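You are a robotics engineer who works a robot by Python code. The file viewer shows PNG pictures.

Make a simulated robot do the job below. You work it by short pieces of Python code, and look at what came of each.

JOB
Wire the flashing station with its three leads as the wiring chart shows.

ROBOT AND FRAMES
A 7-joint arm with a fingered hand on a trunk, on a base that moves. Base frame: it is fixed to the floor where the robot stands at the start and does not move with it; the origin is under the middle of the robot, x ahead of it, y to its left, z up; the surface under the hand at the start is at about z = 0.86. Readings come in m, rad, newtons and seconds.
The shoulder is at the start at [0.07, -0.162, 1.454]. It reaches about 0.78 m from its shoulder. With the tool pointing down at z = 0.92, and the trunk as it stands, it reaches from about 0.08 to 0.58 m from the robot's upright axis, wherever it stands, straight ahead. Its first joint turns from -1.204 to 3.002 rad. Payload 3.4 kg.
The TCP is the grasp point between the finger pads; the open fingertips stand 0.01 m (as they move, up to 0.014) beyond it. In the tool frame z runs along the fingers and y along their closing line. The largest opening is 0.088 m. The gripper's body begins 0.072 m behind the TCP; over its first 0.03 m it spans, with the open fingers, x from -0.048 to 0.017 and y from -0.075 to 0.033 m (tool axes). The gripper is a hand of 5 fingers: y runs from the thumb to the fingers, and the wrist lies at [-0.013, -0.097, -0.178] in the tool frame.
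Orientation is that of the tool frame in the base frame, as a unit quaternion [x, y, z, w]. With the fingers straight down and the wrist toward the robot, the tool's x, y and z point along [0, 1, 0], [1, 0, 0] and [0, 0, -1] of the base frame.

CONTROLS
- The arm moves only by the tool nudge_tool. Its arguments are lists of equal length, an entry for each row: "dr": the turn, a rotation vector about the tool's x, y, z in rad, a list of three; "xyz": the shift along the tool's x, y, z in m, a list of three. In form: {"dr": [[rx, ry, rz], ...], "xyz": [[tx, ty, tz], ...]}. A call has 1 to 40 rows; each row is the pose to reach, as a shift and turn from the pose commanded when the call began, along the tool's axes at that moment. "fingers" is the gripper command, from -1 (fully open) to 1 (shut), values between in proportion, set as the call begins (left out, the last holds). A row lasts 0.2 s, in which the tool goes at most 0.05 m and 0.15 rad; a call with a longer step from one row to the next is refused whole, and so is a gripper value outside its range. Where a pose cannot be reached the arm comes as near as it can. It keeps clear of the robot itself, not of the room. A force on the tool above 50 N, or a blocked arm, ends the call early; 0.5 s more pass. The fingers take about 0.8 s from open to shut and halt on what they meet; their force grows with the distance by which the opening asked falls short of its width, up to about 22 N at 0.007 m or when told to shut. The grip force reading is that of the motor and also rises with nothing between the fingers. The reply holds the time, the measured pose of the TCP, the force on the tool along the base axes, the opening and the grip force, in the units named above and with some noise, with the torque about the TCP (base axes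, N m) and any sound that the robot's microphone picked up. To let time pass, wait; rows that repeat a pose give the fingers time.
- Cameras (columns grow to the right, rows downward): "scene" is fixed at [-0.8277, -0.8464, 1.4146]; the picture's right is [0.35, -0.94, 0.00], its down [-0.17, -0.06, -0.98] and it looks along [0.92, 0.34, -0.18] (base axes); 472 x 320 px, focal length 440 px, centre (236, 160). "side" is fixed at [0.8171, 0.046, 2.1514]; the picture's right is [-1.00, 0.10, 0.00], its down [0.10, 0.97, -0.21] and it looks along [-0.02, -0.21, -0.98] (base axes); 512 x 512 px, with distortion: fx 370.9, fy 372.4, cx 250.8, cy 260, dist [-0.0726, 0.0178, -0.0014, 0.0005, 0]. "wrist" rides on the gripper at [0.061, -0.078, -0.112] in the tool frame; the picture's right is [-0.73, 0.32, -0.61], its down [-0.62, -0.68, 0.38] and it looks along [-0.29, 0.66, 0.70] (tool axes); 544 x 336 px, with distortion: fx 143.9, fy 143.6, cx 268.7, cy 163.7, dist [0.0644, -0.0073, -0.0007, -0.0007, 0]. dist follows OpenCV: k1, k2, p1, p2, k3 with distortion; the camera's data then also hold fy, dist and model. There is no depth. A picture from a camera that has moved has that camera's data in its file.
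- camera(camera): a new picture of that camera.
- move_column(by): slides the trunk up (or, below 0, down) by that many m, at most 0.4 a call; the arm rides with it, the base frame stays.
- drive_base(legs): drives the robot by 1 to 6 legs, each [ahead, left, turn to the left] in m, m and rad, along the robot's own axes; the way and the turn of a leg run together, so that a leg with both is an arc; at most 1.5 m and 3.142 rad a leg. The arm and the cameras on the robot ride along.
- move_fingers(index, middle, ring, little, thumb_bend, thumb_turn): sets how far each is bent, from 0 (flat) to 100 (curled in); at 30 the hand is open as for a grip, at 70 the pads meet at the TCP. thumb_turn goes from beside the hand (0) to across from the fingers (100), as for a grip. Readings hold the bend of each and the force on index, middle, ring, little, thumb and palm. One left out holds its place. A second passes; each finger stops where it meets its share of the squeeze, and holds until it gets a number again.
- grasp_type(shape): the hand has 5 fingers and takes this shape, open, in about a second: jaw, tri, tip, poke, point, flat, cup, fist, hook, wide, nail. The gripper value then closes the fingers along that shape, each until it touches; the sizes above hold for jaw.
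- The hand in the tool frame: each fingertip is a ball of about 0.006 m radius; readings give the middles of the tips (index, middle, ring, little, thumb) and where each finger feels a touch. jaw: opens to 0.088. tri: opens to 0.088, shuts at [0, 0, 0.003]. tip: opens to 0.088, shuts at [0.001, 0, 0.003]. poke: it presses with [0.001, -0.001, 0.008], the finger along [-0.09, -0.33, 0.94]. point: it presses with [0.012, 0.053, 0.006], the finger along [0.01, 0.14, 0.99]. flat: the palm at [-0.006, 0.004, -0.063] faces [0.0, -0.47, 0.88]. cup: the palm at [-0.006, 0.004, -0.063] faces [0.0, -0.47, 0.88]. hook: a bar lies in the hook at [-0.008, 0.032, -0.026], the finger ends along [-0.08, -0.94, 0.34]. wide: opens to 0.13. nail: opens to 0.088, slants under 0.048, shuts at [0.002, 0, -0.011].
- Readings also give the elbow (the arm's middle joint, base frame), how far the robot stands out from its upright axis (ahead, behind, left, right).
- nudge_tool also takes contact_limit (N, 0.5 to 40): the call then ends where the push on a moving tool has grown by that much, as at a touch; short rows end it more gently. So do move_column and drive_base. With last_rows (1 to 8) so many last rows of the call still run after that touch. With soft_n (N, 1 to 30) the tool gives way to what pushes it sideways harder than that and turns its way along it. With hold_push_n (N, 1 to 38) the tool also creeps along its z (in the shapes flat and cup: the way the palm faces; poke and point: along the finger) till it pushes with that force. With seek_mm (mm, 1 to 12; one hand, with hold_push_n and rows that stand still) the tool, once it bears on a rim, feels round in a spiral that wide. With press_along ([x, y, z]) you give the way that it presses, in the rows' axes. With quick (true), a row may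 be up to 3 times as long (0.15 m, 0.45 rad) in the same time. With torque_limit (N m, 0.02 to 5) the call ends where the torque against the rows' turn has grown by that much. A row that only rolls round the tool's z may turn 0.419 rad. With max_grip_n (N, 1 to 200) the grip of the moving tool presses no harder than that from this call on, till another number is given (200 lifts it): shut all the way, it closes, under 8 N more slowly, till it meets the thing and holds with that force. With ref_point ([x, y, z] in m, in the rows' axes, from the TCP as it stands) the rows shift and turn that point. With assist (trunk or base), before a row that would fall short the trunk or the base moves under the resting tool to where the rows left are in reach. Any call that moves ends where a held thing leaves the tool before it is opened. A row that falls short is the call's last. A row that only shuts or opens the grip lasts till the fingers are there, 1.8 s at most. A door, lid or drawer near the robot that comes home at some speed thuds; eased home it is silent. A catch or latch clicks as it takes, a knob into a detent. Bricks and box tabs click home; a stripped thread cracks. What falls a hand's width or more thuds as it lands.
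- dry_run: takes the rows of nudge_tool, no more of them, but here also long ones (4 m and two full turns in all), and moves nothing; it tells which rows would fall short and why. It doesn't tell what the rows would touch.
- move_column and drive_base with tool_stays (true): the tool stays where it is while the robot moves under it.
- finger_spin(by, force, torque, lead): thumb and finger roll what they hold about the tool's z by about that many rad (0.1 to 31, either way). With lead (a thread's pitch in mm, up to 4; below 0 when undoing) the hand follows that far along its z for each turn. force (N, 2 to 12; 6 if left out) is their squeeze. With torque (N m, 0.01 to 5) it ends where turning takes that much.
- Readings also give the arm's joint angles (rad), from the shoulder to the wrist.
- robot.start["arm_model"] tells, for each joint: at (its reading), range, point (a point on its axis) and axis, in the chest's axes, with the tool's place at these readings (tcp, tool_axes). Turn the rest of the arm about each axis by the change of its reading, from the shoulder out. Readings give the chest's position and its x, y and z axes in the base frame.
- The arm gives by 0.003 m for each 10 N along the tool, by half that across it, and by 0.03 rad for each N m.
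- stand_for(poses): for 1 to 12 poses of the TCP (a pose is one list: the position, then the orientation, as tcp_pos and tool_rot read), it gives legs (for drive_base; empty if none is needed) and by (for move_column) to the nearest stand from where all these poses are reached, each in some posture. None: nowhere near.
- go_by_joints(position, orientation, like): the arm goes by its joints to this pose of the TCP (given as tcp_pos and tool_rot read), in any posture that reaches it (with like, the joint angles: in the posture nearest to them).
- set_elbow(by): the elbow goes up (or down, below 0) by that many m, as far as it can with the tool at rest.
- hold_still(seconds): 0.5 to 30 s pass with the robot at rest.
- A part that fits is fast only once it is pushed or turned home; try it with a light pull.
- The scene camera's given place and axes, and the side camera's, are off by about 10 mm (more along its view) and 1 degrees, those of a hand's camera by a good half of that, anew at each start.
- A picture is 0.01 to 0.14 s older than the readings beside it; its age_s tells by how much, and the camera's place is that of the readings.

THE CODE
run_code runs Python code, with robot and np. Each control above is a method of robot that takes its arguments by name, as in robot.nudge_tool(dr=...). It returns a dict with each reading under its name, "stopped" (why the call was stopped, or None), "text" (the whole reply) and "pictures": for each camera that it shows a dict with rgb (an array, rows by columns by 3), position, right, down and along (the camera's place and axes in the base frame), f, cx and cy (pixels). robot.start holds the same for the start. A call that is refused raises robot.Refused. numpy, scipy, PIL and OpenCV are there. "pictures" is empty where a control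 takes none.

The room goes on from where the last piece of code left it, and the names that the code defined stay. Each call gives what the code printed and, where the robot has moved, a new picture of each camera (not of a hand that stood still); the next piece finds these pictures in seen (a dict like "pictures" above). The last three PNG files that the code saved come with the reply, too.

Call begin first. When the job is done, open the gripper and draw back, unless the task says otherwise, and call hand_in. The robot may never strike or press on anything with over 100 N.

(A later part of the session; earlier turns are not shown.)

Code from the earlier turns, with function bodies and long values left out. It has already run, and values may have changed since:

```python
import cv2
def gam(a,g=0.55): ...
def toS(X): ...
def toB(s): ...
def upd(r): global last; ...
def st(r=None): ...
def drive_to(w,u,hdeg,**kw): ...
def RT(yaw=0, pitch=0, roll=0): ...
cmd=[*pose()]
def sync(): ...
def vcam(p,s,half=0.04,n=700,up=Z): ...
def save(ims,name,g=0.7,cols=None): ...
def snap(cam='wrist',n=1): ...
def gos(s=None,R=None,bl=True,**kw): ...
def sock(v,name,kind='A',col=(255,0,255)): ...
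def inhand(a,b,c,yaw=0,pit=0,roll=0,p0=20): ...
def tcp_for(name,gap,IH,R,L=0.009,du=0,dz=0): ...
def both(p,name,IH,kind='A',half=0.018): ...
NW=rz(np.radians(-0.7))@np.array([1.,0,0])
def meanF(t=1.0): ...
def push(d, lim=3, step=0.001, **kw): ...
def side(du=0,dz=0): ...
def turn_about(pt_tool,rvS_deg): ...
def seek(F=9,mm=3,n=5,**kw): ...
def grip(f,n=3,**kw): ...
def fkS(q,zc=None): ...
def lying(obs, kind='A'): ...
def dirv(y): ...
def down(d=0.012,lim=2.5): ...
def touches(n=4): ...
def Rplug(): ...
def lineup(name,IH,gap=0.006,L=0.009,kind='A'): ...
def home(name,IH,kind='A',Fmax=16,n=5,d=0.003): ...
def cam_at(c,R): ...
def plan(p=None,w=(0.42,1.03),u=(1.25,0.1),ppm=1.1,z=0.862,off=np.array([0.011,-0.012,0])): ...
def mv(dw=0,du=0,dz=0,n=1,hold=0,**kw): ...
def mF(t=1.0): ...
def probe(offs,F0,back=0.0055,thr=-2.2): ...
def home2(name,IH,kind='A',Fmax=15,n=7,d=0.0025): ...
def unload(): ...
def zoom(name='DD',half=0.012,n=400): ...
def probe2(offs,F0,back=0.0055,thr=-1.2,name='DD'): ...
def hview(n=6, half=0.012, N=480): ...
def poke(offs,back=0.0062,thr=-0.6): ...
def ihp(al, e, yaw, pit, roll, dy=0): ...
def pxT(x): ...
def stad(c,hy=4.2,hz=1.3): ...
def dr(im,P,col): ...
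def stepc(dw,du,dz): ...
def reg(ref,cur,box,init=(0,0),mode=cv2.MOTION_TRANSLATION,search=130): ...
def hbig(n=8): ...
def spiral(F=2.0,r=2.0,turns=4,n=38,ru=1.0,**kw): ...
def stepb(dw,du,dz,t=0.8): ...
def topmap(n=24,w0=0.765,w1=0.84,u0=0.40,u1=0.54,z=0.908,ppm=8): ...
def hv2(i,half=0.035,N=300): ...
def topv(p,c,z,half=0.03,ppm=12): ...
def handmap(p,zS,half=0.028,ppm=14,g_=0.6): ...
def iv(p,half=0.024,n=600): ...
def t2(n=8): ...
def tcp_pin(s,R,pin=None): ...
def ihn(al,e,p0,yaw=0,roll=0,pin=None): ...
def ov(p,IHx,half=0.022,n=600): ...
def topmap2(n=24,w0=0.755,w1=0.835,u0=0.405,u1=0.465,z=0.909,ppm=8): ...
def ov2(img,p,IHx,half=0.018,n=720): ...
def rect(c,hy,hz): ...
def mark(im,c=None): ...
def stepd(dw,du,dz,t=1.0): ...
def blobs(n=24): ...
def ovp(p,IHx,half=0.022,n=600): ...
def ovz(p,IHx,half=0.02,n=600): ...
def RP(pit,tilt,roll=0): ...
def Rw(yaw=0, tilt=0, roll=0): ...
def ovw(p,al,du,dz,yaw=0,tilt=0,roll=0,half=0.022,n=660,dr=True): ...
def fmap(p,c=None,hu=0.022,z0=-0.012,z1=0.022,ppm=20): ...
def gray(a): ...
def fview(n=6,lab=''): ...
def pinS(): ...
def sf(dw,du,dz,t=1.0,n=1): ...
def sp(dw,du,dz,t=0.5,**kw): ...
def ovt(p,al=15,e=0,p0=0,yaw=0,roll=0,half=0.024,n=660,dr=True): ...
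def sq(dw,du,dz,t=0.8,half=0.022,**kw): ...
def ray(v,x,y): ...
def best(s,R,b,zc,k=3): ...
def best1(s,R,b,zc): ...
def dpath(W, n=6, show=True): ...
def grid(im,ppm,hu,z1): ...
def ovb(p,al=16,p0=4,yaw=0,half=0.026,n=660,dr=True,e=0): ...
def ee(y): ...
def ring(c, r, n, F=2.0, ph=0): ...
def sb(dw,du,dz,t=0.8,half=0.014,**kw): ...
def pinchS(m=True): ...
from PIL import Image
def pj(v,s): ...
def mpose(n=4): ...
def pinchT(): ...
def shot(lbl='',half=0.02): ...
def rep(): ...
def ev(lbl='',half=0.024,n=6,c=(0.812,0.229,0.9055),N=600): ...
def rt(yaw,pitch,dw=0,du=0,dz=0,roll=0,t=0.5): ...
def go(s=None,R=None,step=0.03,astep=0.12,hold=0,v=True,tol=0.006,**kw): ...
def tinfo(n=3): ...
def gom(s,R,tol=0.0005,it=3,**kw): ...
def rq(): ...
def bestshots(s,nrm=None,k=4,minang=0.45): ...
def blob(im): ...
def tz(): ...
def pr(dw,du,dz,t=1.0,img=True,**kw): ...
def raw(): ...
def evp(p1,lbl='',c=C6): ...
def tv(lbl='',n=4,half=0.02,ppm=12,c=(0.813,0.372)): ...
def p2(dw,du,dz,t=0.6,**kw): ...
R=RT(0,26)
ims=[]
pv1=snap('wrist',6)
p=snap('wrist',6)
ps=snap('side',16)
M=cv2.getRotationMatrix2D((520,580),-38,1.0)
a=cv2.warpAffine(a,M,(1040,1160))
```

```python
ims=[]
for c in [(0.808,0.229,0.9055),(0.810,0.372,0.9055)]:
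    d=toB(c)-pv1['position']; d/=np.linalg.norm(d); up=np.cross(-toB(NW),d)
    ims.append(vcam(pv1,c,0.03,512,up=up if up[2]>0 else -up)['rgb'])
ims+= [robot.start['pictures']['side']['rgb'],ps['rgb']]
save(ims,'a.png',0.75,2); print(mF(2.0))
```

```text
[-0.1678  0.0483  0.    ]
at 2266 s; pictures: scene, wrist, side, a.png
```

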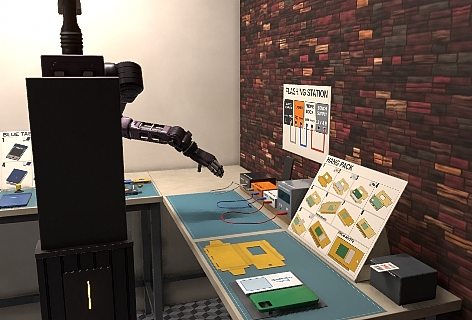

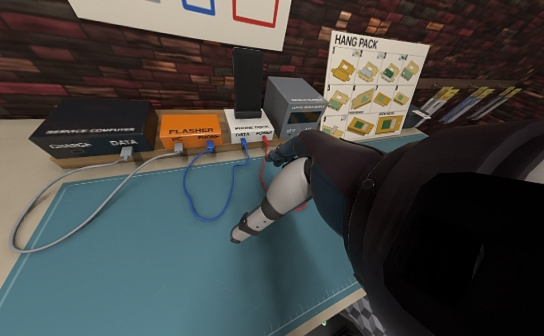

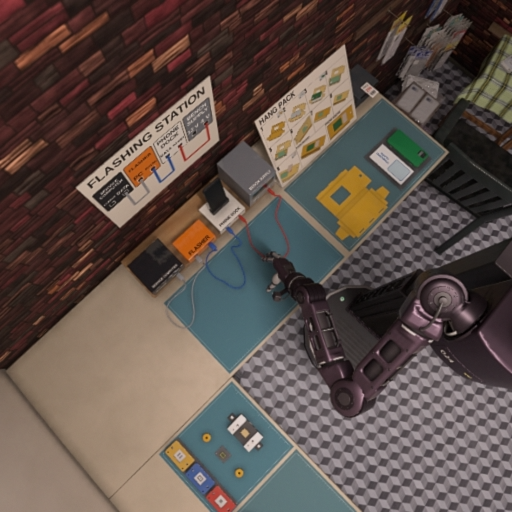

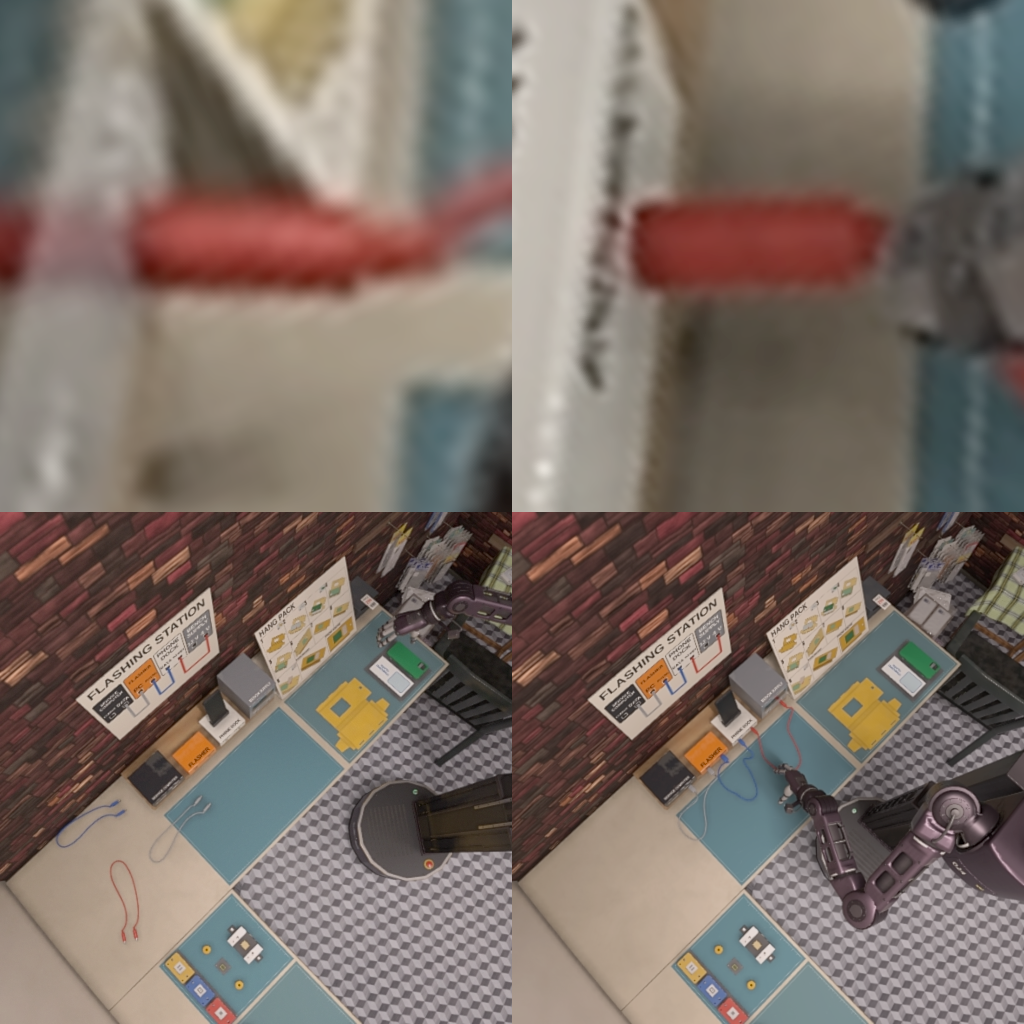

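Request:
hand_in()

```text
Handed in.
```

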